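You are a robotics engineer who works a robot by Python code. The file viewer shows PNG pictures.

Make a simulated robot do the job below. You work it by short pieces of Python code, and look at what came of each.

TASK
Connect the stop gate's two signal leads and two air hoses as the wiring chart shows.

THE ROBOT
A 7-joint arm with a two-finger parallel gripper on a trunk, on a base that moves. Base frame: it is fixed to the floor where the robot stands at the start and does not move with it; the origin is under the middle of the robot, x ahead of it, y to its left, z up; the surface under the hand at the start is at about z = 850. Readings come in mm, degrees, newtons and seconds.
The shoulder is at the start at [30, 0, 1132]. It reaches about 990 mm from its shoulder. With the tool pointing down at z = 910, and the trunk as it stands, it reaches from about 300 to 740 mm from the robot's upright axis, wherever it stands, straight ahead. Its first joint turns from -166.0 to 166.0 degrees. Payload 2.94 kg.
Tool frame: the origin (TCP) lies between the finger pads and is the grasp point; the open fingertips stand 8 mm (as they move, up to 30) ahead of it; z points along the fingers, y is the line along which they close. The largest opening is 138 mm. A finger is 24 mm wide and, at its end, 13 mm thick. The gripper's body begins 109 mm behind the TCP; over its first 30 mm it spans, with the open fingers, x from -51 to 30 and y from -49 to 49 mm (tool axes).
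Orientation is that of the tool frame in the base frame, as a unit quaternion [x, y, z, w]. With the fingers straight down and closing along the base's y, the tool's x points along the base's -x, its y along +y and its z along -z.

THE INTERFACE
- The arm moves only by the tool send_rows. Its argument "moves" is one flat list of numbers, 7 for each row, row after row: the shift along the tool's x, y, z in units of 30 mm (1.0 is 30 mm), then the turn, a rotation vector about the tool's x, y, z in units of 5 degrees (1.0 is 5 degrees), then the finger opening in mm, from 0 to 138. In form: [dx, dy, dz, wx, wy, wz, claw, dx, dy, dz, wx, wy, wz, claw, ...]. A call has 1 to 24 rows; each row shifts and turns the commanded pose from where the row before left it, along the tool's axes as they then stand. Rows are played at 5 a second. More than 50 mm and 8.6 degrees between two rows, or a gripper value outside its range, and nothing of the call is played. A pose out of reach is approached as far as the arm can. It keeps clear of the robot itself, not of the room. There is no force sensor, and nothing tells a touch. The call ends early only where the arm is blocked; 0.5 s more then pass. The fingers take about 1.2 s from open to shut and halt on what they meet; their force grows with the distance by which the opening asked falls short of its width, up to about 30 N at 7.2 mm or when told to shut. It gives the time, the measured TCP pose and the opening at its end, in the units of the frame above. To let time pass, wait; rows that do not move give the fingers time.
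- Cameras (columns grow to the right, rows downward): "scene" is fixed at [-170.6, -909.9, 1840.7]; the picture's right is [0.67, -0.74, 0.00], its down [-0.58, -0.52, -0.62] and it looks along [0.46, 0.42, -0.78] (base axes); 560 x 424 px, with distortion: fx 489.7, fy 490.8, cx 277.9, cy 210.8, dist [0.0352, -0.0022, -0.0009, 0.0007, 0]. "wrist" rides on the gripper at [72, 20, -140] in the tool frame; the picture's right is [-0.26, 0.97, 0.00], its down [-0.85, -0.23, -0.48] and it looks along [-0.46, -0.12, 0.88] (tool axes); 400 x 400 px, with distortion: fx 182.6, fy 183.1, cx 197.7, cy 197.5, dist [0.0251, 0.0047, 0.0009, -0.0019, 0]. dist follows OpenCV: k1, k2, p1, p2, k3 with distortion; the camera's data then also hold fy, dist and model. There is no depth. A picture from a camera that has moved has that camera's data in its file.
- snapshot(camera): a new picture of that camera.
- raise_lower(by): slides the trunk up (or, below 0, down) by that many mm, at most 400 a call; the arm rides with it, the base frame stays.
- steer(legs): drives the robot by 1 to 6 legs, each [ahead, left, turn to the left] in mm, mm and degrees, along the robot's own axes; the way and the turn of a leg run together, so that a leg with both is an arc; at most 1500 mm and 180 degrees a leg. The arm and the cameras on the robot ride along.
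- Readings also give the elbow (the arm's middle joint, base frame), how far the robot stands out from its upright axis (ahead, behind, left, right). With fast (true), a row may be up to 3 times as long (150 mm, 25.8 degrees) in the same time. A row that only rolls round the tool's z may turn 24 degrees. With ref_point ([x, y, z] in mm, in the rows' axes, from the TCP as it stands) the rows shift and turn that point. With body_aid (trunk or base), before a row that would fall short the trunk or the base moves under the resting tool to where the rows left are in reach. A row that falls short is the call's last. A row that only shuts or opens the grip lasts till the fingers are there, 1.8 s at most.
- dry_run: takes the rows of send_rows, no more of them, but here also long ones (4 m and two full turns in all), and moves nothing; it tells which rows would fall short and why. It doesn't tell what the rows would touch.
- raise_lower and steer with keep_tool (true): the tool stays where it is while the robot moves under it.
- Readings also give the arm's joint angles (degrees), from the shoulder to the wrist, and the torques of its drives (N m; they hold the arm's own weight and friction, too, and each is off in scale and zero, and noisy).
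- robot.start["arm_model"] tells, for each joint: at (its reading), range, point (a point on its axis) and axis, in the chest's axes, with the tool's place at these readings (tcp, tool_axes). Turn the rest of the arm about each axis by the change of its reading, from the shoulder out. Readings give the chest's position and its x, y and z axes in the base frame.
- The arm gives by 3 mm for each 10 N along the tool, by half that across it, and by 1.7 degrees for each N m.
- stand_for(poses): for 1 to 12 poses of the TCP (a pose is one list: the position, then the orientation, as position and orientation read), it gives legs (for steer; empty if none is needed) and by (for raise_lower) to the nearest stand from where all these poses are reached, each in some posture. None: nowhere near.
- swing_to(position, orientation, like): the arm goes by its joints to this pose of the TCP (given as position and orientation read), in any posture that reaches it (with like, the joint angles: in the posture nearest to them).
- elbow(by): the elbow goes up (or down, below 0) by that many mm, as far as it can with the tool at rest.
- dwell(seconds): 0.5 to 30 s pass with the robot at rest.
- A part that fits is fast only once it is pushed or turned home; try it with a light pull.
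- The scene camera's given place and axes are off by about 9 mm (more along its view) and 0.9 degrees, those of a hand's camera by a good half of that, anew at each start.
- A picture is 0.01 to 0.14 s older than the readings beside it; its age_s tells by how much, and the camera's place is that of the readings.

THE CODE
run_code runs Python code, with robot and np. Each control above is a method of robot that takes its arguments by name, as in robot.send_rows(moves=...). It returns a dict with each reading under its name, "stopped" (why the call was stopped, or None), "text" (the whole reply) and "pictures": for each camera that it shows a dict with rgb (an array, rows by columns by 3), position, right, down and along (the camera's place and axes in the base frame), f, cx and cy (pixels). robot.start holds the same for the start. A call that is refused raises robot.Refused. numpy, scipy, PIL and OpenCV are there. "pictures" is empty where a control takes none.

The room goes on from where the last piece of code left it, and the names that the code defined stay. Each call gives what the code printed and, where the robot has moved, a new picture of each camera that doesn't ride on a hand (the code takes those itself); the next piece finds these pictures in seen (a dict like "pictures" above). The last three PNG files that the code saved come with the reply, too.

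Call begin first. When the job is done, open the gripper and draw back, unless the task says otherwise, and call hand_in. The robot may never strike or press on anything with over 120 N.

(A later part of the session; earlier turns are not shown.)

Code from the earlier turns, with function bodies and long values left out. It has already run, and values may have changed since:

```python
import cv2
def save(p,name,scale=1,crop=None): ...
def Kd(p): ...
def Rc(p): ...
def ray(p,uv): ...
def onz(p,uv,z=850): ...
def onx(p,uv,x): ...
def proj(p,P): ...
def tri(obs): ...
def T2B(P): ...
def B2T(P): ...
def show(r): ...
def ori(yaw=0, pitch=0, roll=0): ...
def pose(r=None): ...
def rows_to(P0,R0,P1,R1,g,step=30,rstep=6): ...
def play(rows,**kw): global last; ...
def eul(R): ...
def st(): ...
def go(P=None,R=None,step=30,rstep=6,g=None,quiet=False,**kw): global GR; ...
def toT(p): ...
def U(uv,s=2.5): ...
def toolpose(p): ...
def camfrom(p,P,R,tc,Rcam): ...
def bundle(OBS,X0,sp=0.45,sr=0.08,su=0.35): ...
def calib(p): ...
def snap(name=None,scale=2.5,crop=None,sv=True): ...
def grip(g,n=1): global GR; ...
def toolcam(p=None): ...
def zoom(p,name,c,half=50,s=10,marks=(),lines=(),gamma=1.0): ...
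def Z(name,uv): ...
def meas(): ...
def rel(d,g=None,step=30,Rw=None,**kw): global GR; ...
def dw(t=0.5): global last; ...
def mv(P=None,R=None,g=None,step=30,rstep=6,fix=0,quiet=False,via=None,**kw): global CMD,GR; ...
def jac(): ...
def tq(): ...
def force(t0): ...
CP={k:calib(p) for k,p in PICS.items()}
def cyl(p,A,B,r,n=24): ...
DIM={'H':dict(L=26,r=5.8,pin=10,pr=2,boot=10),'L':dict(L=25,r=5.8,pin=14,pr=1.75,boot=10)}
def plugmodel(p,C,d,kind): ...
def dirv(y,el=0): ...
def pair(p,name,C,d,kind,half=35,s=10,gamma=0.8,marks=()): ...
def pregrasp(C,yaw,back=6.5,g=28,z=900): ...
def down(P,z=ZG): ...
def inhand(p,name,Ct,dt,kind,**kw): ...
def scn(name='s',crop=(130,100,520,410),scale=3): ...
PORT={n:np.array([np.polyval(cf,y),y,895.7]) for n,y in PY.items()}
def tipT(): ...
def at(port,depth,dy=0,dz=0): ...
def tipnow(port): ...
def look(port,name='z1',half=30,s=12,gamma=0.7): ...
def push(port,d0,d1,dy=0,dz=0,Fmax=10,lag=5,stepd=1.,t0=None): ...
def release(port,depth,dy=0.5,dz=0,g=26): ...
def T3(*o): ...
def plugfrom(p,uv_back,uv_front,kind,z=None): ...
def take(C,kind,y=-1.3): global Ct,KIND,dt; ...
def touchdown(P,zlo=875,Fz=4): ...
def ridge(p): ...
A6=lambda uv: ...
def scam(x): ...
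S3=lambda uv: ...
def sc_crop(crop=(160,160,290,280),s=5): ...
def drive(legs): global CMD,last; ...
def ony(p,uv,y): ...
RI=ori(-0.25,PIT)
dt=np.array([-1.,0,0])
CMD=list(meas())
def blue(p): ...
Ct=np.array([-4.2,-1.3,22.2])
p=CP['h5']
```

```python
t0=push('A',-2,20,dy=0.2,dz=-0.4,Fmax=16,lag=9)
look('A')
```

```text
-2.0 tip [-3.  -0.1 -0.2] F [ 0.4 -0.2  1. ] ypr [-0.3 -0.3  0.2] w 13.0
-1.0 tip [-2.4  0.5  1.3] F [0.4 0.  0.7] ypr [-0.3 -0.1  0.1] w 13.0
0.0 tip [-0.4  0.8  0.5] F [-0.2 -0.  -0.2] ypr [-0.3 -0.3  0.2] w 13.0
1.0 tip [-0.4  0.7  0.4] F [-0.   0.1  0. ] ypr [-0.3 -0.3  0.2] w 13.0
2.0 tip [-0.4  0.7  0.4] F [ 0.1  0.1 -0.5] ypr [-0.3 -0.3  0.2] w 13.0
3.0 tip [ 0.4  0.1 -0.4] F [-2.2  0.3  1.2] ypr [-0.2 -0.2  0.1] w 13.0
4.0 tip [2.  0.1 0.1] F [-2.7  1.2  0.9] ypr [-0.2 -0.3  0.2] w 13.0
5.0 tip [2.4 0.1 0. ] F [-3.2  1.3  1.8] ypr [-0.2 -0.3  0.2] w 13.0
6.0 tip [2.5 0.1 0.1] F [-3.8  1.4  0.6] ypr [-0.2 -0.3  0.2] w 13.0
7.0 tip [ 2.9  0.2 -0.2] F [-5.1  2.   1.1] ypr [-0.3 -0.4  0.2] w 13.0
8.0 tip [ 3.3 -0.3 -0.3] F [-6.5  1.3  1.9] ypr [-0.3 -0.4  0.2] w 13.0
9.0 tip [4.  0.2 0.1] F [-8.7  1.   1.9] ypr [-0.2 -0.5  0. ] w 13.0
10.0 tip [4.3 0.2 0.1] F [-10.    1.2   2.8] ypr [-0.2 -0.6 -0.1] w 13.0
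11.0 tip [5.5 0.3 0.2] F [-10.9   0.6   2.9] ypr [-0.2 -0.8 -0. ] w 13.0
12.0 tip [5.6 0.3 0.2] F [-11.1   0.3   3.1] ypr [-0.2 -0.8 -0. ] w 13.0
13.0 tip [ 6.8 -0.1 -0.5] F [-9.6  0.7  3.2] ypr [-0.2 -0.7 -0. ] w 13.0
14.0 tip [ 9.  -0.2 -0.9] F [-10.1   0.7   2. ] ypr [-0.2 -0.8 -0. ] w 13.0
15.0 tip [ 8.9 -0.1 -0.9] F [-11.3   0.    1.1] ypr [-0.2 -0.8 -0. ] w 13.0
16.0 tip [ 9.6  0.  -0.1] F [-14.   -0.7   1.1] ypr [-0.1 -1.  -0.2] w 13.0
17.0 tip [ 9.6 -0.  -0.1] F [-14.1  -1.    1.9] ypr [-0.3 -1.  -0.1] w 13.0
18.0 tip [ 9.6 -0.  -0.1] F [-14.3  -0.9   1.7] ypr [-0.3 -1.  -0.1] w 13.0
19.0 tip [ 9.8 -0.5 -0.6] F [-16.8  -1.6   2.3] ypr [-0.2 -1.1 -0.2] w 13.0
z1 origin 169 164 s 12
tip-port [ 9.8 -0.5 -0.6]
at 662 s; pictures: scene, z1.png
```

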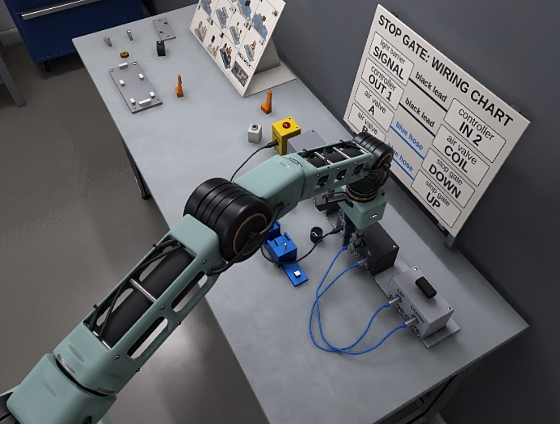

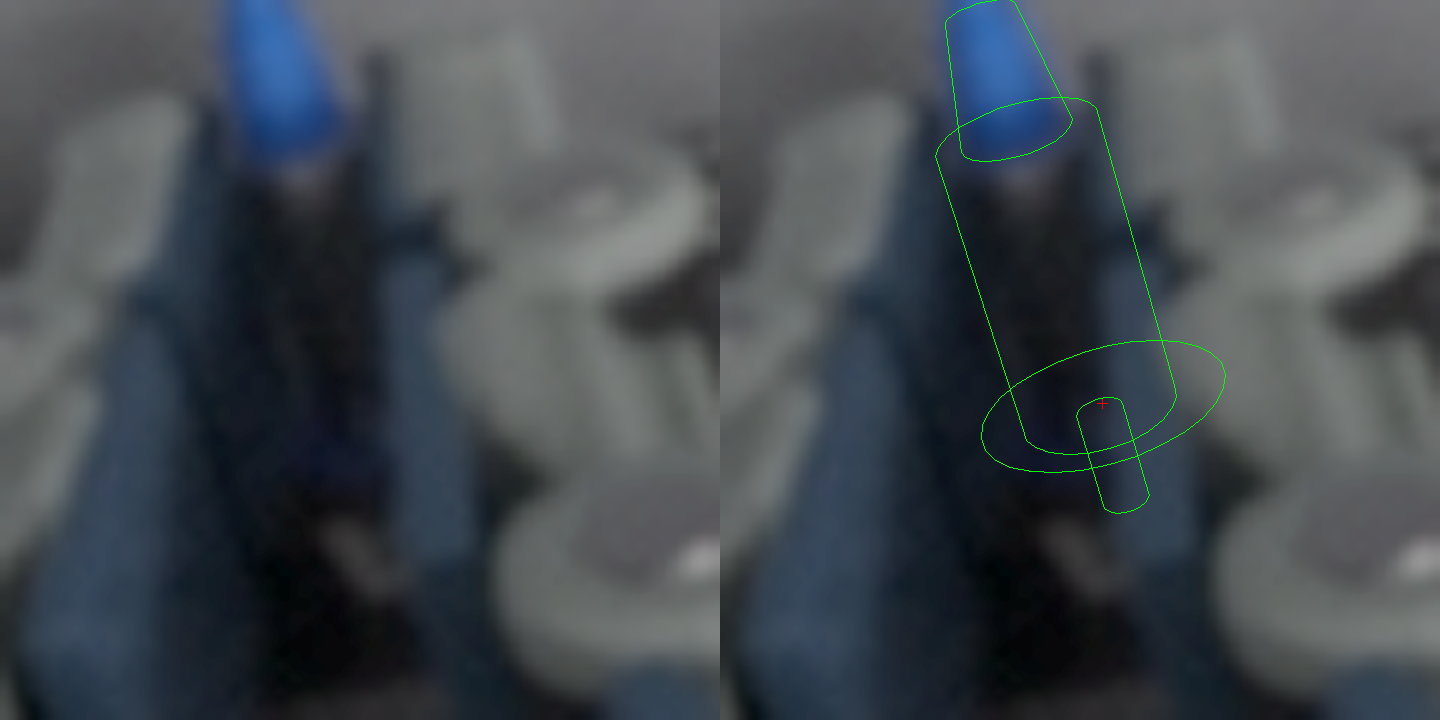

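```python
push('A',13,3,dy=0.2,dz=-0.4,t0=t0,Fmax=100,lag=7,stepd=-2)
look('A')
```

```text
13.0 tip [ 9.6  0.  -0.5] F [-4.3  1.1 -0.7] ypr [-0.1 -0.5  0. ] w 13.0
11.0 tip [ 9.   0.  -0.3] F [-0.5  0.9 -2.7] ypr [-0.3 -0.2 -0. ] w 13.0
9.0 tip [ 9.1  0.1 -0.8] F [ 2.3  0.9 -2.8] ypr [-0.3 -0.   0. ] w 13.0
7.0 tip [ 9.4  0.3 -0.9] F [ 6.2  0.9 -3.8] ypr [-0.2  0.2  0. ] w 13.0
5.0 tip [ 8.  -0.  -1.1] F [ 9.7  1.7 -4. ] ypr [-0.2  0.5  0.1] w 13.0
3.0 tip [ 6.1  0.8 -0.4] F [ 9.7  1.3 -2.4] ypr [-0.2  0.6  0.1] w 13.0
z1 origin 169 164 s 12
tip-port [ 6.1  0.8 -0.4]
at 665 s; pictures: scene, z1.png
```

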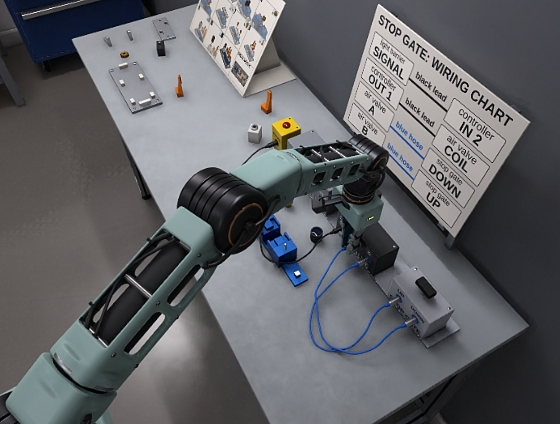

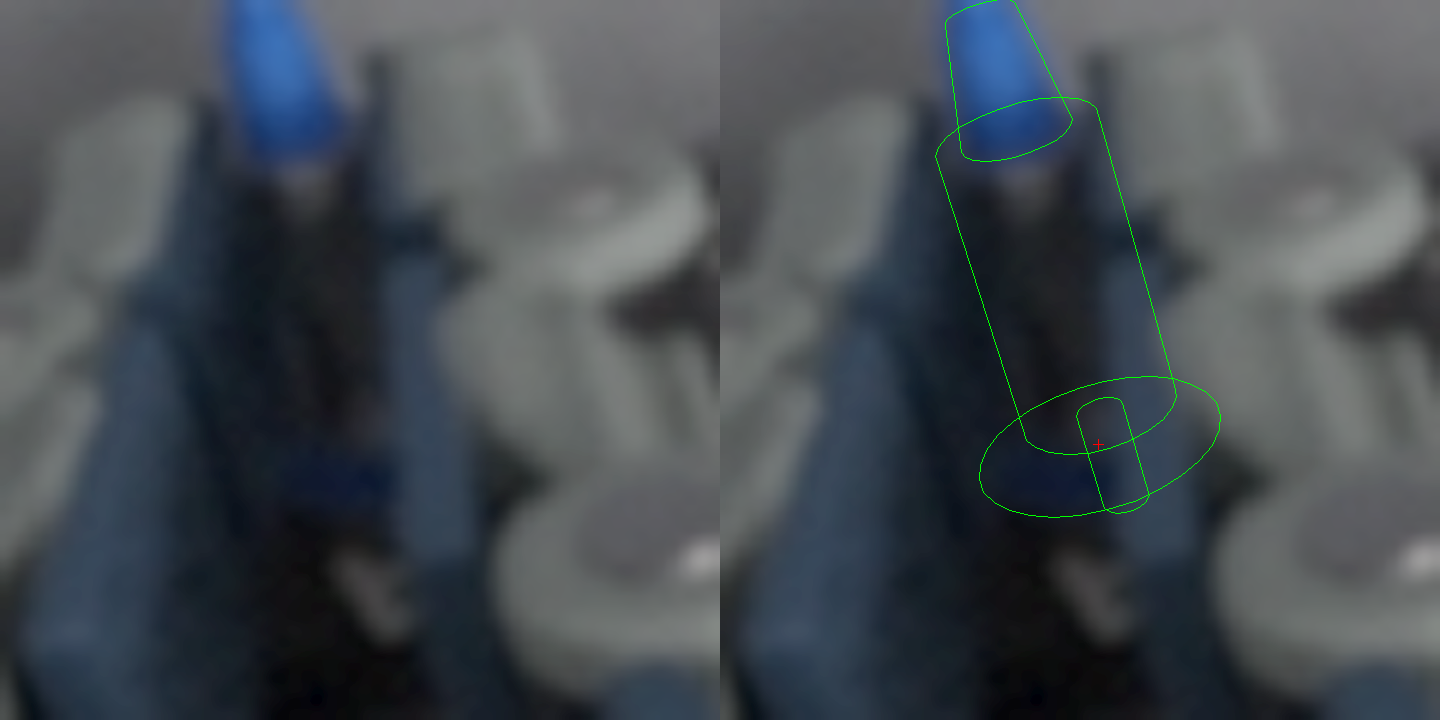

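```python
push('A',6,20,dy=0.2,dz=-0.4,t0=t0,Fmax=17,lag=10.5)
print('light pull')
push('A',13,8.9,dy=0.2,dz=-0.4,t0=t0,Fmax=100,lag=7,stepd=-2)
look('A')
```

```text
6.0 tip [ 6.  -0.4 -0.3] F [ 4.1  0.5 -1.3] ypr [-0.3  0.2 -0.1] w 13.0
7.0 tip [ 6.  -0.5 -0.3] F [ 2.7  0.9 -0.7] ypr [-0.3  0.1 -0.1] w 13.0
8.0 tip [5.9 0.1 0.1] F [ 0.3  0.5 -0.1] ypr [-0.1 -0.1  0.1] w 13.0
9.0 tip [5.9 0.1 0. ] F [-1.9  0.5  0.4] ypr [-0.1 -0.1  0.1] w 13.0
10.0 tip [ 6.1 -0.2 -0.3] F [-4.9  0.2  0.5] ypr [-0.3 -0.4 -0.2] w 13.0
11.0 tip [ 5.5  0.  -0.4] F [-7.  -0.4  1.4] ypr [-0.3 -0.7 -0.1] w 13.0
12.0 tip [ 5.5  0.  -0.4] F [-7.4 -0.6  1.3] ypr [-0.3 -0.6 -0.1] w 13.0
13.0 tip [ 7.2  0.3 -0.1] F [-9.3 -1.5  1.9] ypr [-0.3 -0.8 -0.2] w 13.0
14.0 tip [ 8.6  0.1 -0.2] F [-9.4 -1.   1.9] ypr [-0.3 -0.8 -0.2] w 13.0
15.0 tip [ 9.2  0.3 -0.1] F [-10.3  -1.3  -0. ] ypr [-0.3 -0.9 -0.2] w 13.0
16.0 tip [ 9.2  0.3 -0.1] F [-11.7  -1.4   0.8] ypr [-0.3 -0.9 -0.2] w 13.0
17.0 tip [ 9.2  0.3 -0.1] F [-12.4  -1.2   1.4] ypr [-0.3 -0.9 -0.2] w 13.0
18.0 tip [ 9.2  0.3 -0.1] F [-13.7  -1.1   1.9] ypr [-0.3 -0.9 -0.2] w 13.0
19.0 tip [ 9.2  0.3 -0.1] F [-15.8  -0.6   4.1] ypr [-0.3 -1.  -0.1] w 13.0
20.0 tip [ 8.7 -0.4 -0.4] F [-17.   -1.3   4.3] ypr [-0.2 -1.1 -0.1] w 13.0
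light pull
13.0 tip [9.4 0.1 0.1] F [-2.5  0.7 -0.1] ypr [-0.2 -0.1 -0. ] w 13.0
11.0 tip [ 9.5 -0.1 -0.1] F [-0.6  0.7 -0.6] ypr [-0.2 -0.   0. ] w 13.0
9.0 tip [ 9.1 -0.5 -0.3] F [ 4.4  1.  -1.6] ypr [-0.2  0.2 -0.1] w 13.0
z1 origin 169 164 s 12
tip-port [ 9.1 -0.5 -0.3]
at 672 s; pictures: scene, z1.png
```

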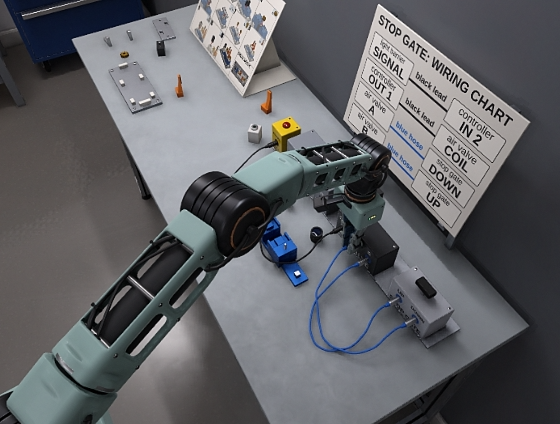

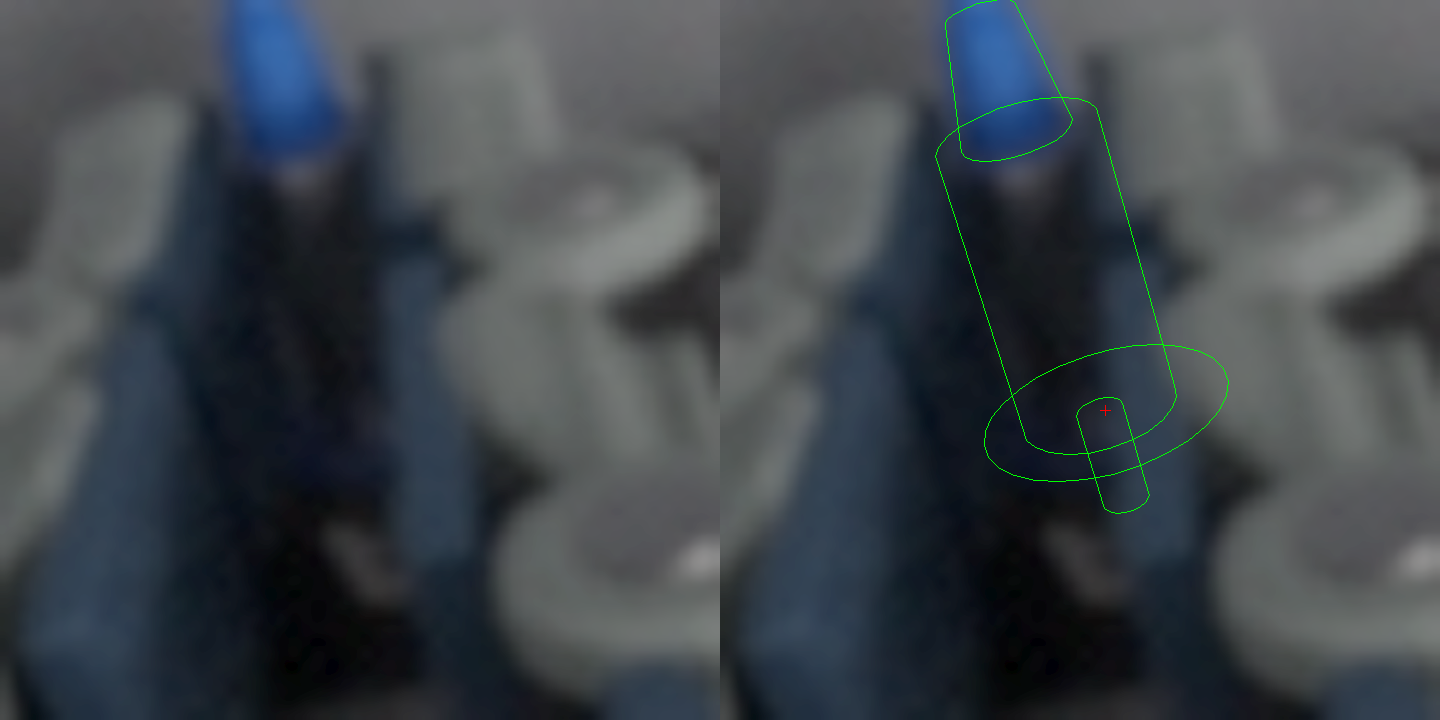

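```python
push('A',11,16,dy=0.2,dz=-0.4,t0=t0,Fmax=12,lag=9,stepd=2.5)
release('A',12,0.2,-0.4,g=24)
print(meas()[0])
p=snap('h7')
```

```text
11.0 tip [ 9.7  0.5 -0.5] F [ 0.6 -0.1  0.3] ypr [-0.2 -0.1 -0.1] w 13.0
13.5 tip [ 9.4 -0.2  0.1] F [-3.4 -0.2  0.7] ypr [-0.3 -0.3 -0.1] w 13.0
16.0 tip [ 9.8 -0.3 -0. ] F [-7.   0.4  1.8] ypr [-0.3 -0.5 -0.1] w 13.0
[ 568.2 -451.7  988.5]
at 676 s; pictures: scene, h7.png
```

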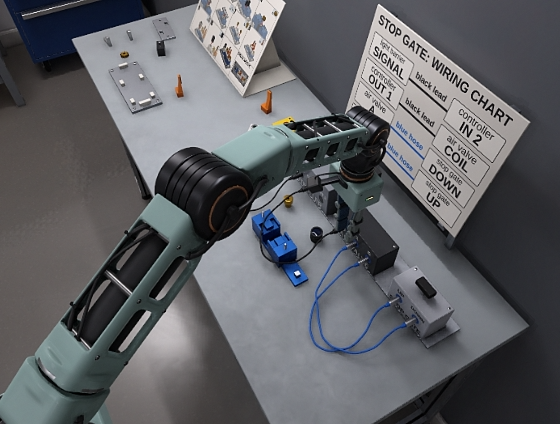

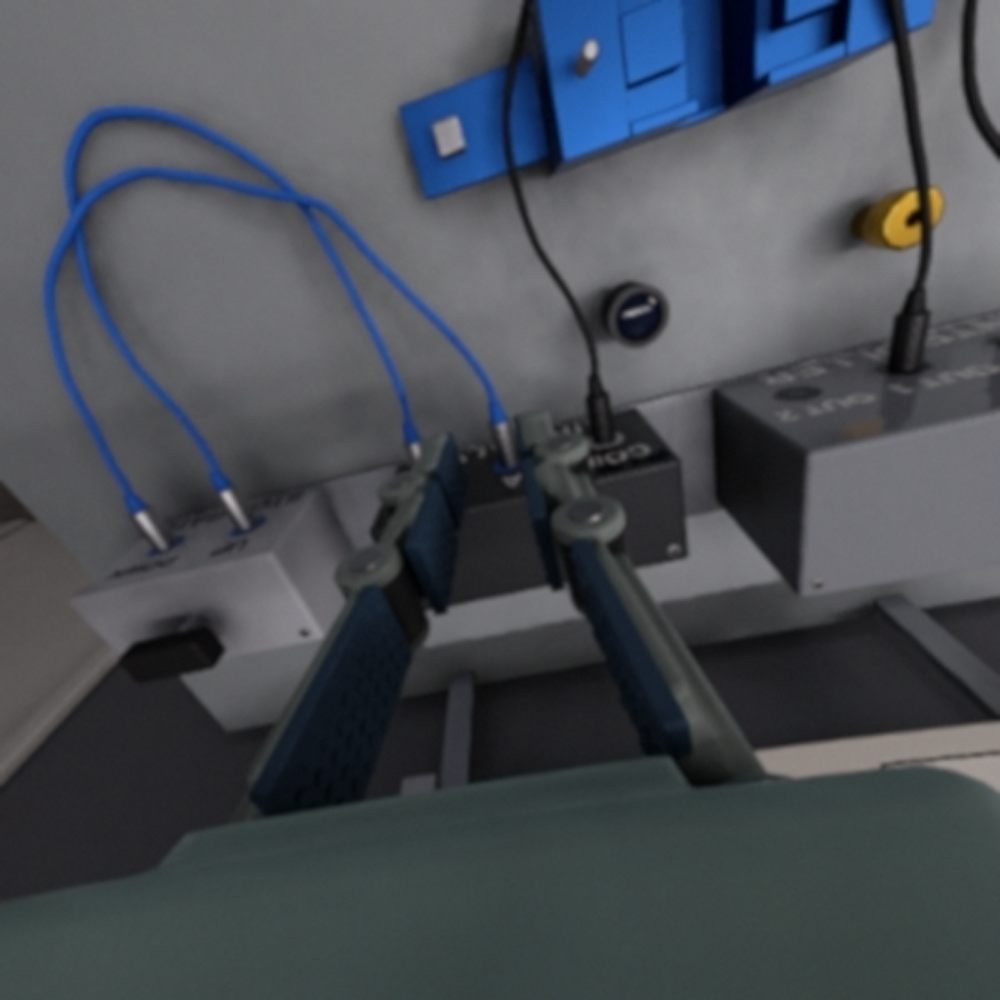

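```python
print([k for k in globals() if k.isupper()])
ims=[]
for k in ('A','B','UP','DOWN'):
    mv(PORT[k]+np.array([-25,1,75.]),RI,g=50,step=20,fix=1)
    p=snap('c'+k,sv=False)
    c=proj(p,PORT[k]+np.array([-18,0,0]))[0]
    s=12;h=25
    M=np.array([[s,0,h*s-c[0]*s],[0,s,h*s-c[1]*s]],float)
    im=cv2.warpAffine(np.ascontiguousarray(p['rgb']),M,(2*h*s,2*h*s),flags=cv2.INTER_CUBIC)
    im=(255*(im/255.)**0.7).astype(np.uint8)
    for dx in (0,-26,-28,-30):
        a=proj(p,np.array([PORT[k]+[dx,-14,5],PORT[k]+[dx,-9,5],PORT[k]+[dx,9,5],PORT[k]+[dx,14,5]]))
        a=((a-c)*s+h*s).astype(int)
        cv2.line(im,tuple(map(int,a[0])),tuple(map(int,a[1])),(0,255,0),1);cv2.line(im,tuple(map(int,a[2])),tuple(map(int,a[3])),(0,255,0),1)
    cv2.putText(im,k,(10,30),0,1,(255,255,0),2)
    ims.append(im)
from PIL import Image
Image.fromarray(np.vstack([np.hstack(ims[:2]),np.hstack(ims[2:])])).save('cmp.png')
```

```text
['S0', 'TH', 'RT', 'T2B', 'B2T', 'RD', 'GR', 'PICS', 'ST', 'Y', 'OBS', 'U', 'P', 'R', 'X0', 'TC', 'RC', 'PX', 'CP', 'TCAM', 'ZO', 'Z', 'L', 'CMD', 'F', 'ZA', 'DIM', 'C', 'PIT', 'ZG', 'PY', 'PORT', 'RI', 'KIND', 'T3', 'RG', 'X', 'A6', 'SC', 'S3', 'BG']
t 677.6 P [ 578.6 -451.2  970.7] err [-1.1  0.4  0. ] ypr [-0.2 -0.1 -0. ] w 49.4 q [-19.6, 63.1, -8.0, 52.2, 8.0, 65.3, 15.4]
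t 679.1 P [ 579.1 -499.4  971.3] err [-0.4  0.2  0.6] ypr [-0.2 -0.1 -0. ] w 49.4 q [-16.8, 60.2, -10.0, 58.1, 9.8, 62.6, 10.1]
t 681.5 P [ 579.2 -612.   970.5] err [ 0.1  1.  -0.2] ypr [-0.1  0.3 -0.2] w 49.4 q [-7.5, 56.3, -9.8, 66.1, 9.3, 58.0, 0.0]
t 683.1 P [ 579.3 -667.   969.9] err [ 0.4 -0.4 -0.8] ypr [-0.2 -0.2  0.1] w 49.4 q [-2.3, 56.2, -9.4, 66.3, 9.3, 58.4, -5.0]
at 683 s; pictures: scene, cmp.png
```

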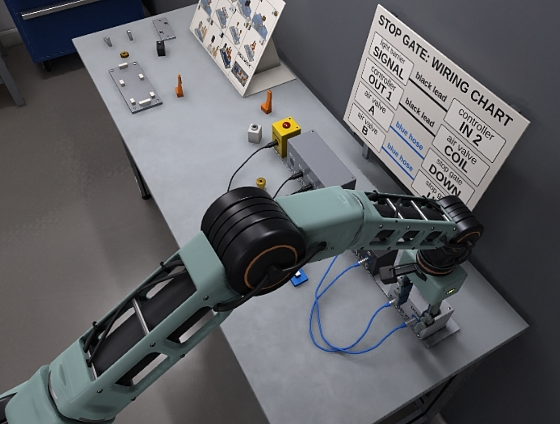

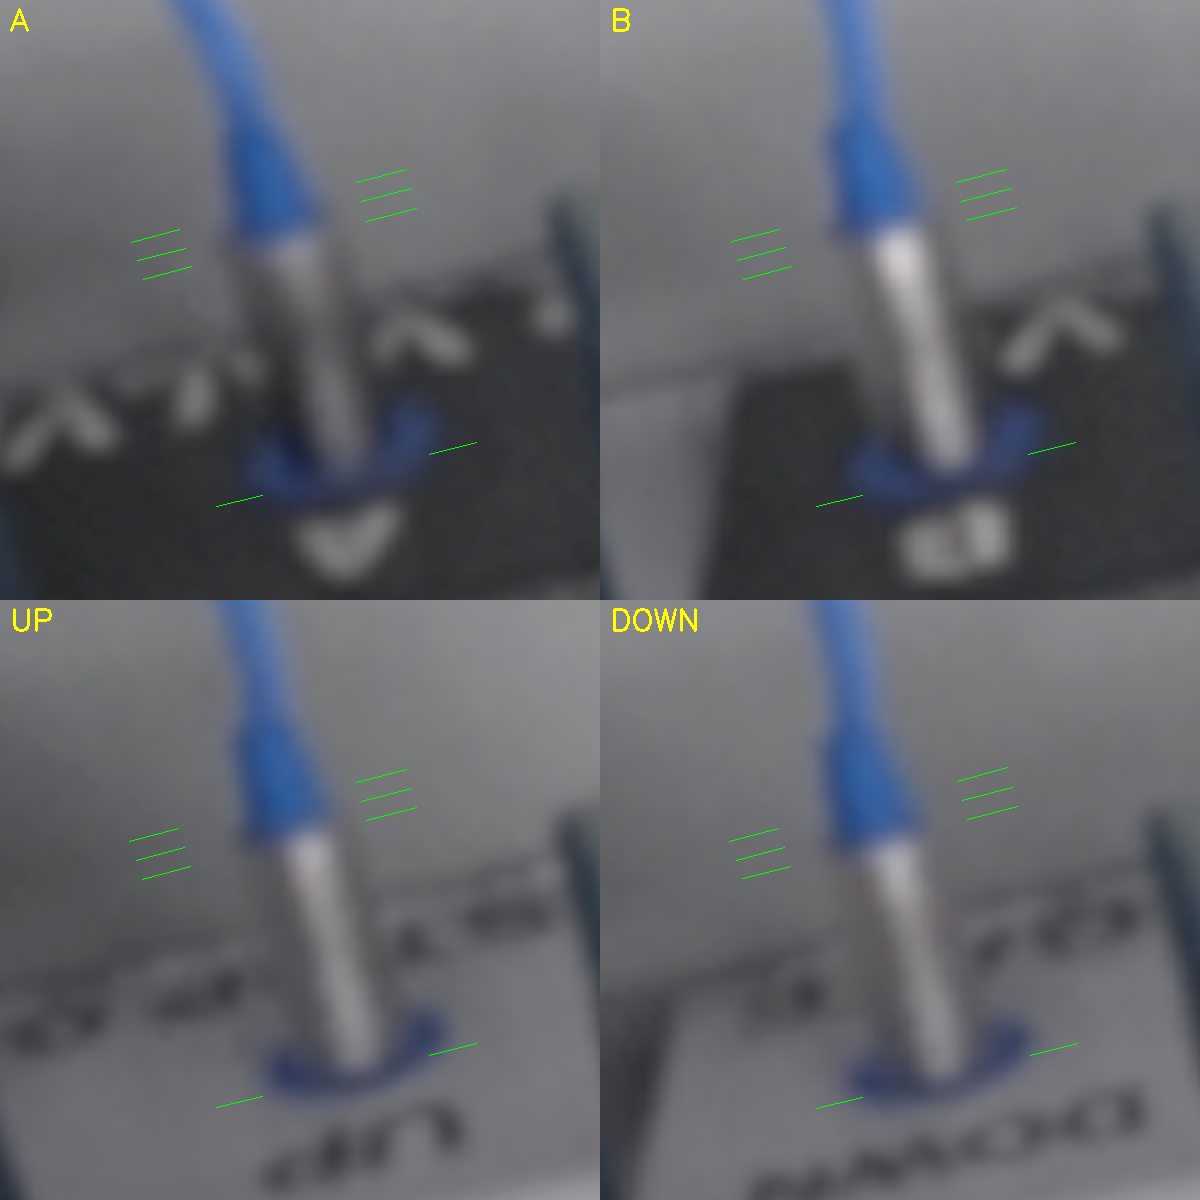

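```python
print(DIM)
def over(k,back=17.5,g=24):
    G=PORT[k]+np.array([-back,1.3,22.2])
    mv(G+[-8,0,55],RI,g=g,step=25,quiet=True)
    mv(G+[0,0,22],RI,step=12,fix=1,quiet=True)
    mv(G,RI,step=6,fix=2)
    return G
def press(G,Fmax=14,lagmax=9.5,n=12):
    grip(9); grip(0,2); dw(0.5)
    P0=meas()[0].copy(); t0=tq(); C0=CMD[0].copy()
    print('grip',P0-G)
    for i in range(1,n+1):
        mv(C0+[1.5*i,0,0],RI,quiet=True)
        Pm=meas()[0]; F=force(t0)
        print(1.5*i,'moved',Pm-P0,'F',F)
        if -F[0]>Fmax or 1.5*i-(Pm-P0)[0]>lagmax: break
    return P0,C0,t0
G=over('DOWN')
p=snap('h8',sv=False); zoom(p,'z1',(197,186),35,12,gamma=0.7)
print(force(tq()))
```

```text
{'H': {'L': 25.5, 'r': 6.6, 'pin': 9, 'pr': 2, 'boot': 10}, 'L': {'L': 25, 'r': 5.7, 'pin': 14, 'pr': 1.75, 'boot': 10}}
t 687.9 P [ 585.7 -666.1  917.5] err [-0.7  0.2 -0.4] ypr [-0.5  0.  -0.1] w 23.8 q [-1.9, 62.1, -8.9, 63.8, 9.6, 54.8, -4.7]
z1 origin 162 151 s 12
[-0. -0. -0.]
at 688 s; pictures: scene, z1.png
```

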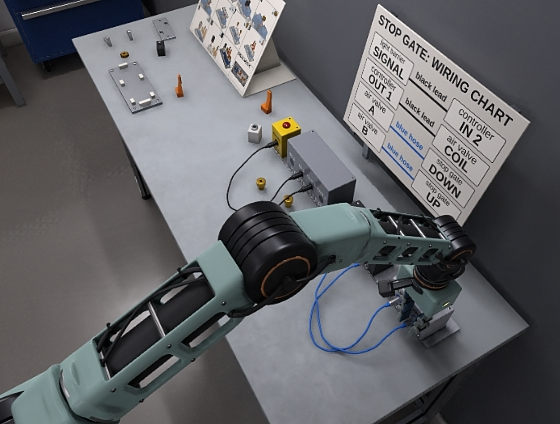

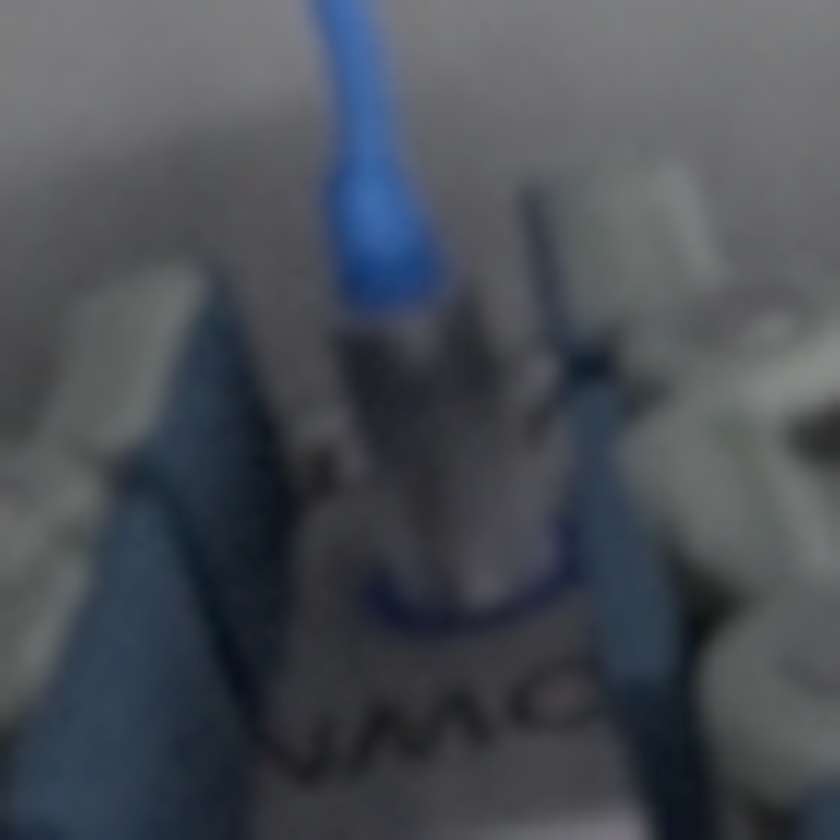

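```python
def letgo(C0,P0,t0,dx=1.5):
    mv(C0+[dx,0,0],RI,step=3,quiet=True)
    print('unloaded',meas()[0]-P0,force(t0))
    grip(24,2)
    mv(CMD[0]+[-2,0,25],RI,step=10,quiet=True)
    mv(CMD[0]+[-10,0,35],RI,step=20,quiet=True)
P0,C0,t0=press(G)
letgo(C0,P0,t0,3)
```

```text
grip [-0.9  0.8 -0.1]
1.5 moved [-0.3 -0.3 -0.3] F [-3.4 -0.1  0.8]
3.0 moved [-0.2  0.1 -0.2] F [-7.   0.7  1.9]
4.5 moved [ 0.2 -0.4 -0.9] F [-8.9  0.7  3.3]
6.0 moved [ 0.3 -0.3 -0.7] F [-11.7   0.4   3.3]
7.5 moved [ 0.3 -0.8 -0.1] F [-16.1   1.3   3.7]
unloaded [ 0.6 -0.2 -0.5] [-7.   0.5  0.1]
at 695 s; pictures: scene
```

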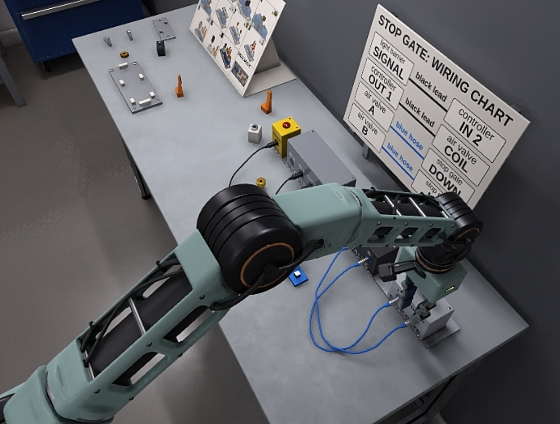

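```python
for k in ('UP','B'):
    print(k)
    G=over(k)
    p=snap('h8',sv=False); zoom(p,'z'+k,(197,186),35,8,gamma=0.7)
    P0,C0,t0=press(G)
    letgo(C0,P0,t0,1.5)
```

```text
UP
t 700.0 P [ 586.6 -612.2  917.8] err [-0.1  0.5 -0.1] ypr [-0.4 -0.2 -0.2] w 24.2 q [-6.5, 62.7, -8.4, 62.5, 8.9, 55.5, 0.6]
zUP origin 162 151 s 8
grip [ 0.1 -0.3 -0.2]
1.5 moved [ 0.2  0.6 -0.2] F [-2.6 -0.7  1. ]
3.0 moved [-0.1  0.3  0.1] F [-3.6 -1.7  0.7]
4.5 moved [0.4 0.1 0. ] F [-8.1 -1.9  1.4]
6.0 moved [0.6 0.1 0. ] F [-10.3  -1.6   3.6]
7.5 moved [ 0.5  0.5 -0.3] F [-13.4  -2.1   3.7]
9.0 moved [1.2 1.1 0. ] F [-16.4  -1.2   4.7]
unloaded [0.4 0.5 0.1] [-1.3 -1.6  0.3]
B
t 713.1 P [ 587.8 -499.   918.6] err [0.8 0.2 0.7] ypr [ 0.   0.3 -0.1] w 23.6 q [-15.4, 66.0, -7.7, 55.3, 8.1, 58.9, 10.8]
zB origin 162 151 s 8
grip [ 0.2  0.3 -0.4]
1.5 moved [0.1 0.  0.1] F [-1.7  0.3  0.2]
3.0 moved [-0.   0.3  0.1] F [-6.5  0.4  0.9]
4.5 moved [0.3 0.1 0.8] F [-8.1 -0.4  1.1]
6.0 moved [ 0.7 -0.1  1.3] F [-11.1  -0.2   1.1]
7.5 moved [ 1.6 -0.3  0.4] F [-13.5  -0.2   1.6]
9.0 moved [ 1.6 -0.3  0.3] F [-15.2   0.    1.1]
unloaded [ 1.3 -0.7  1.5] [-3.9  0.9  0.2]
at 722 s; pictures: scene, zUP.png, zB.png
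```

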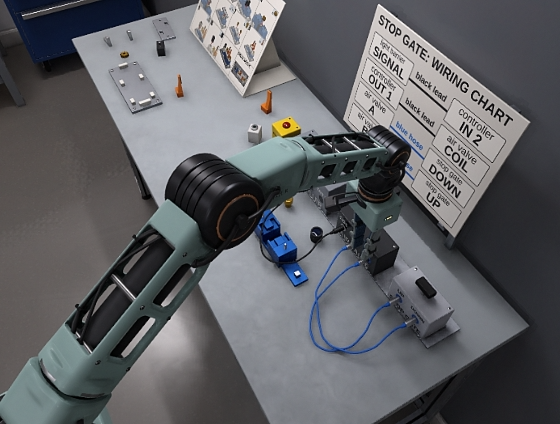

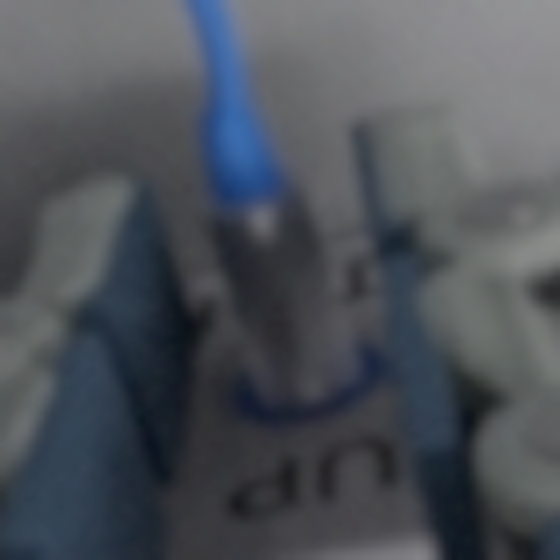

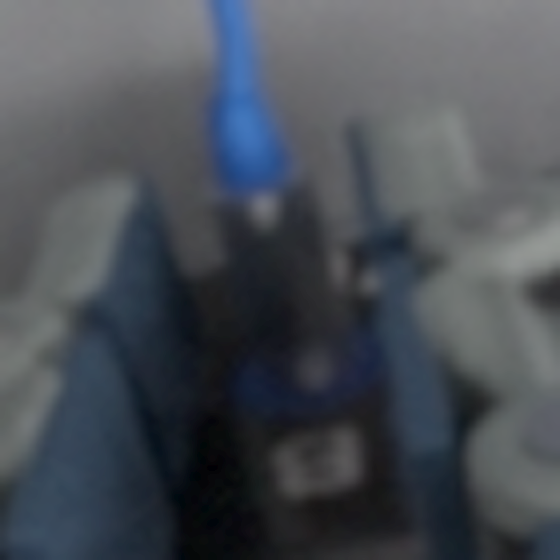

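```python
mv(np.array([520,-560,1020.]),RI,step=25)
r=drive([[15,410,0]])
print(meas()[0],CMD[0])
p=snap('h9')
```

```text
t 723.8 P [ 519.3 -559.6 1020.5] err [-0.7  0.4  0.5] ypr [-0.   0.2 -0.1] w 23.2 q [-14.5, 44.1, -10.4, 80.9, 8.6, 55.6, 4.8]
stop None t 727.8 base [ -85.9 -253.4    0. ] 2.3000000000000007 tcp [ 516.1 -144.  1020.6] [-0.2 -0.  -0.2]
[ 516.1 -144.  1020.6] [ 516.1 -144.  1020.6]
at 728 s; pictures: scene, h9.png
```

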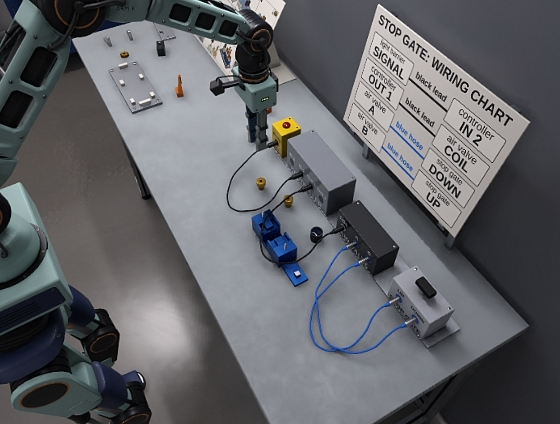

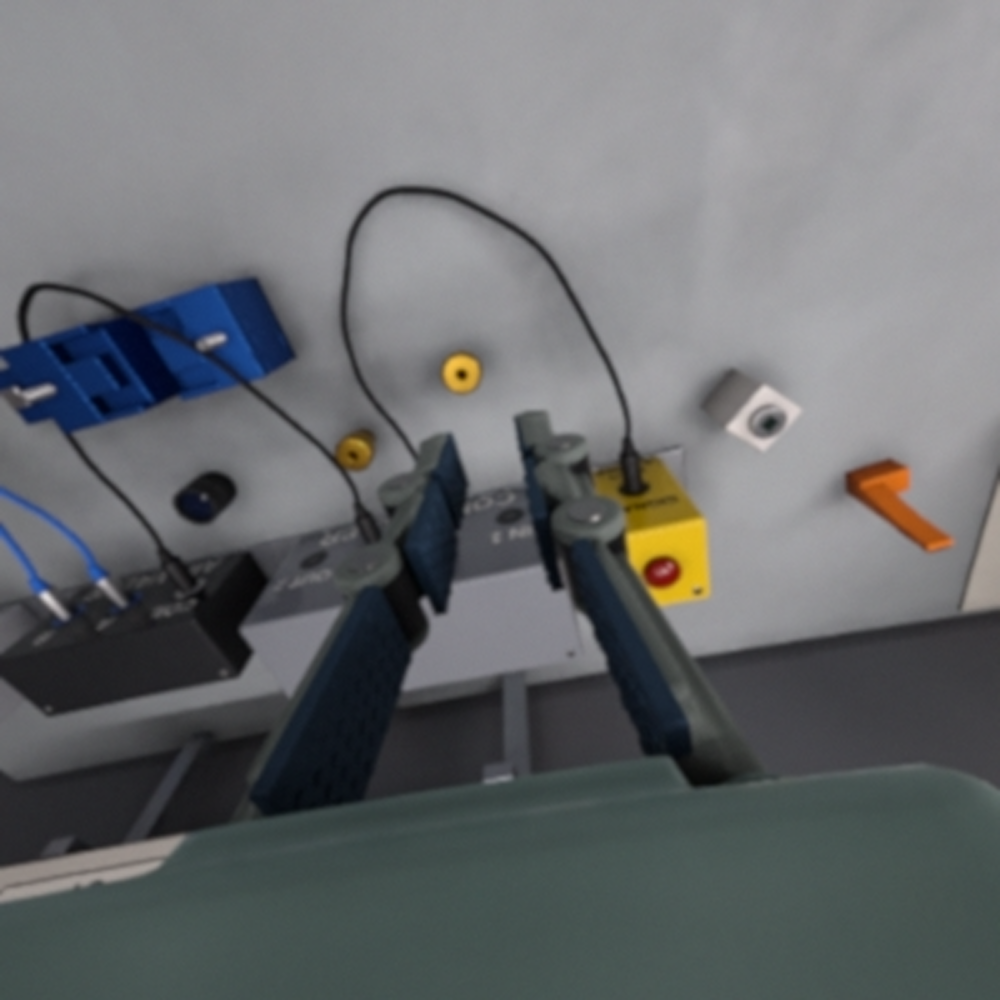

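```python
def compare(keys,name='cmp.png'):
    ims=[]
    for k in keys:
        mv(PORT[k]+np.array([-25,1,75.]),RI,g=50,step=20,fix=1)
        p=snap('c'+k,sv=False)
        c=proj(p,PORT[k]+np.array([-18,0,0]))[0]
        s=12;h=25
        M=np.array([[s,0,h*s-c[0]*s],[0,s,h*s-c[1]*s]],float)
        im=cv2.warpAffine(np.ascontiguousarray(p['rgb']),M,(2*h*s,2*h*s),flags=cv2.INTER_CUBIC)
        im=(255*(im/255.)**0.6).astype(np.uint8)
        for dx in (0,-26,-28,-30,-36):
            a=proj(p,np.array([PORT[k]+[dx,-14,0],PORT[k]+[dx,-9,0],PORT[k]+[dx,9,0],PORT[k]+[dx,14,0]]))
            a=((a-c)*s+h*s).astype(int)
            cv2.line(im,tuple(map(int,a[0])),tuple(map(int,a[1])),(0,255,0),1);cv2.line(im,tuple(map(int,a[2])),tuple(map(int,a[3])),(0,255,0),1)
        cv2.putText(im,k,(10,30),0,1,(255,255,0),2)
        ims.append(im)
    Image.fromarray(np.vstack([np.hstack(ims[:2]),np.hstack(ims[2:])])).save(name)
print(PORT)
mv(np.array([570,-90,1000.]),RI,step=25)
compare(['SIG','IN2','OUT1','COIL'])
```

```text
{'SIG': array([606.2, -74.9, 895.7]), 'IN1': array([ 605.9, -157.8,  895.7]), 'IN2': array([ 605.7, -206. ,  895.7]), 'OUT1': array([ 605.5, -254.1,  895.7]), 'OUT2': array([ 605.3, -302.3,  895.7]), 'COIL': array([ 604.9, -400.3,  895.7]), 'A': array([ 604.7, -452.6,  895.7]), 'B': array([ 604.5, -500.6,  895.7]), 'UP': array([ 604.1, -613.9,  895.7]), 'DOWN': array([ 603.9, -667.6,  895.7])}
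t 729.1 P [571.2 -87.9 999.3] err [ 1.2  2.1 -0.7] ypr [-0.3 -0.1 -0.2] w 23.2 q [-16.7, 57.1, -9.8, 59.5, 8.8, 64.3, 10.1]
t 730.7 P [581.8 -74.5 971.2] err [ 0.6 -0.6  0.5] ypr [-0.2  0.   0.1] w 49.6 q [-16.9, 61.9, -9.3, 54.8, 9.2, 63.9, 11.2]
t 733.3 P [ 580.2 -204.2  970.8] err [-0.5  0.8  0.1] ypr [-0.2 -0.3 -0.3] w 49.6 q [-6.3, 57.5, -9.1, 63.6, 8.5, 59.7, -0.2]
t 735.0 P [ 580.4 -252.9  970.2] err [-0.1  0.2 -0.5] ypr [-0.2  0.3 -0.2] w 49.6 q [-1.8, 57.0, -8.8, 64.8, 8.5, 58.5, -4.7]
t 737.6 P [ 580.7 -398.4  970.5] err [ 0.7  1.  -0.2] ypr [-0.2 -0.3 -0.3] w 49.6 q [11.6, 60.6, -8.5, 57.4, 7.9, 62.7, -16.8]
at 738 s; pictures: scene, cmp.png
```

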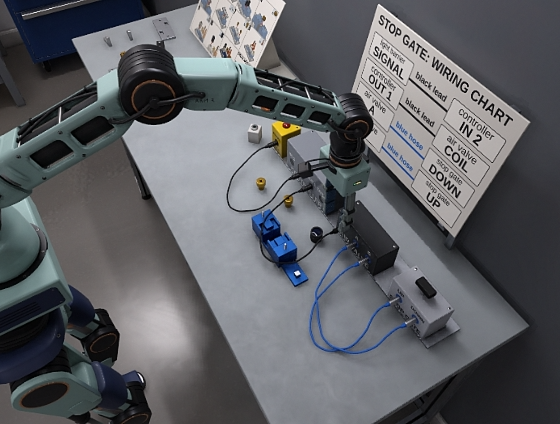

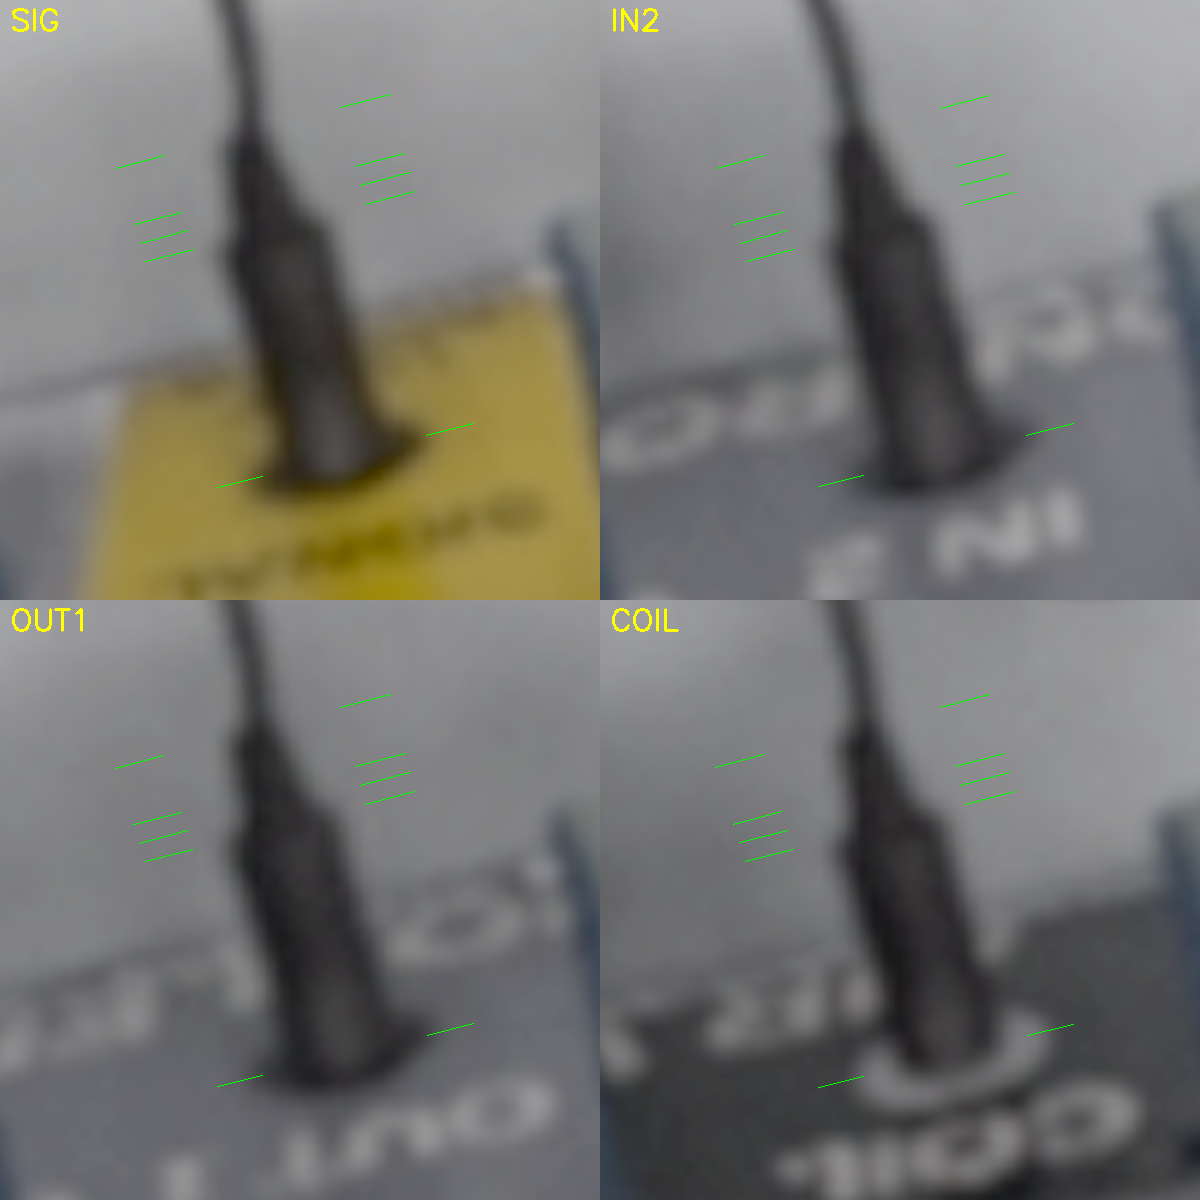

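```python
def over(k,back=17.5,g=24,dy=0):
    G=PORT[k]+np.array([-back,1.3+dy,22.2])
    mv(G+[-8,0,55],RI,g=g,step=25,quiet=True)
    mv(G+[0,0,22],RI,step=12,fix=1,quiet=True)
    mv(G,RI,step=6,fix=2)
    return G
for k,dy in (('COIL',0.5),('OUT1',0.5)):
    print(k)
    G=over(k,dy=dy)
    p=snap('h8',sv=False); zoom(p,'z'+k,(197,186),35,8,gamma=0.7)
    P0,C0,t0=press(G,Fmax=10.5,lagmax=7)
    letgo(C0,P0,t0,1.5)
```

```text
COIL
t 742.3 P [ 587.2 -398.   917.4] err [-0.3  0.5 -0.5] ypr [ 0.1  0.2 -0.1] w 23.6 q [12.0, 66.2, -7.7, 55.4, 8.3, 58.7, -16.9]
zCOIL origin 162 151 s 8
grip [-0.7  0.  -0.5]
1.5 moved [0.1 0.  0.1] F [-1.6  0.7 -0.2]
3.0 moved [-0.   0.5 -0. ] F [-4.1  1.   0.5]
4.5 moved [ 0.7 -0.   0.3] F [-9.3  1.   0.6]
6.0 moved [ 0.1 -0.   0.1] F [-11.4   0.8   1.5]
unloaded [ 0.3 -0.1 -0.1] [-2.2  0.6  0.3]
OUT1
t 754.6 P [ 588.5 -253.   917.5] err [ 0.4 -0.6 -0.4] ypr [-0.4  0.2  0.1] w 24.3 q [-1.6, 63.3, -8.8, 61.6, 9.6, 55.6, -5.0]
zOUT1 origin 162 151 s 8
grip [ 0.3 -1.1 -0.3]
1.5 moved [-0.  -0.   0.1] F [-1.7  0.3  0.5]
3.0 moved [-0.  -0.3  0.8] F [-4.   1.   0.6]
4.5 moved [ 0.  -0.3  0.9] F [-7.5  0.9  3.1]
6.0 moved [ 0.1 -0.3 -0.1] F [-9.3  0.3  2.4]
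7.5 moved [ 0.3 -0.3  0.4] F [-13.3   0.2   3.6]
unloaded [ 0.4 -0.2  0.3] [-5.9  0.1  0.9]
at 762 s; pictures: scene, zCOIL.png, zOUT1.png
```

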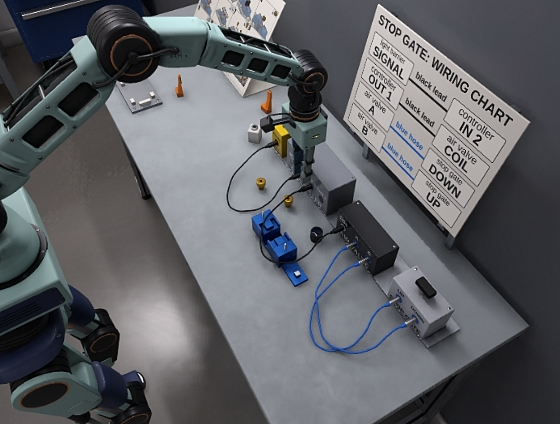

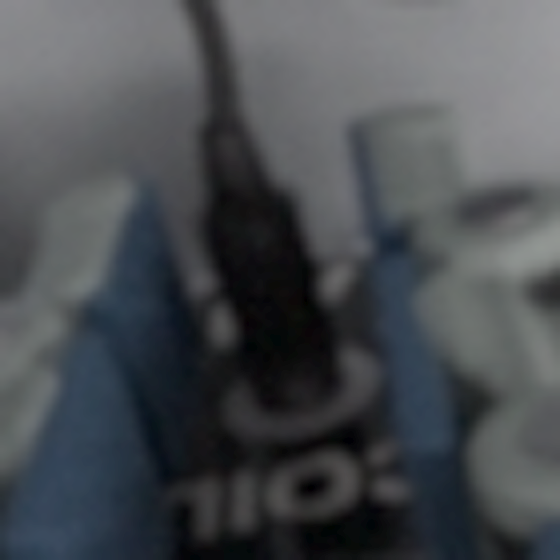

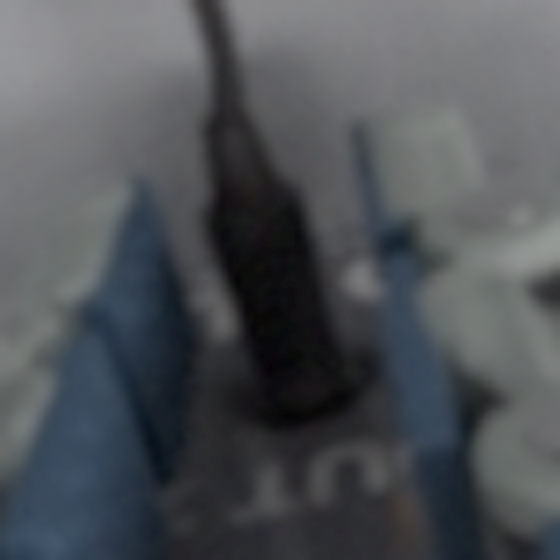

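```python
for k,dy in (('IN2',0.2),('SIG',0.0)):
    print(k)
    G=over(k,dy=dy)
    p=snap('h8',sv=False); zoom(p,'z'+k,(197,186),35,8,gamma=0.7)
    P0,C0,t0=press(G,Fmax=10.5,lagmax=7)
    letgo(C0,P0,t0,1.0)
```

```text
IN2
t 766.6 P [ 589.6 -203.2  918.1] err [1.4 1.4 0.2] ypr [-0.6  0.   0.1] w 23.8 q [-5.6, 63.6, -8.3, 60.6, 9.1, 56.4, 0.0]
zIN2 origin 162 151 s 8
grip [ 0.6 -0.7  1.2]
1.5 moved [ 0.3 -0.7  0.3] F [-4.1  0.7  1. ]
3.0 moved [-0.3 -0.1  0.1] F [-7.2  0.2  3.3]
4.5 moved [-0.2 -0.1  0.2] F [-8.6  0.9  3.9]
6.0 moved [-0.2 -0.1 -0.2] F [-12.4   0.9   4.3]
unloaded [-0.5 -0.7  0.3] [-4.7  1.2  1.9]
SIG
t 779.6 P [588.2 -73.3 918.5] err [-0.5  0.4  0.6] ypr [-0.  -0.4 -0.3] w 23.7 q [-16.0, 68.3, -7.7, 50.8, 8.0, 61.7, 11.8]
zSIG origin 162 151 s 8
grip [-0.5 -0.   0.2]
1.5 moved [-0.5 -0.5 -0.3] F [-2.8  0.5 -0.2]
3.0 moved [-0.5 -0.6 -0.4] F [-4.7  1.2 -0.8]
4.5 moved [ 0.2 -0.5  0.1] F [-9.6  0.5  1.8]
6.0 moved [ 0.3 -0.5  0.4] F [-12.2   0.2   2.7]
unloaded [-0.2 -0.7 -0.2] [-5.   1.3 -0.9]
at 787 s; pictures: scene, zIN2.png, zSIG.png
```

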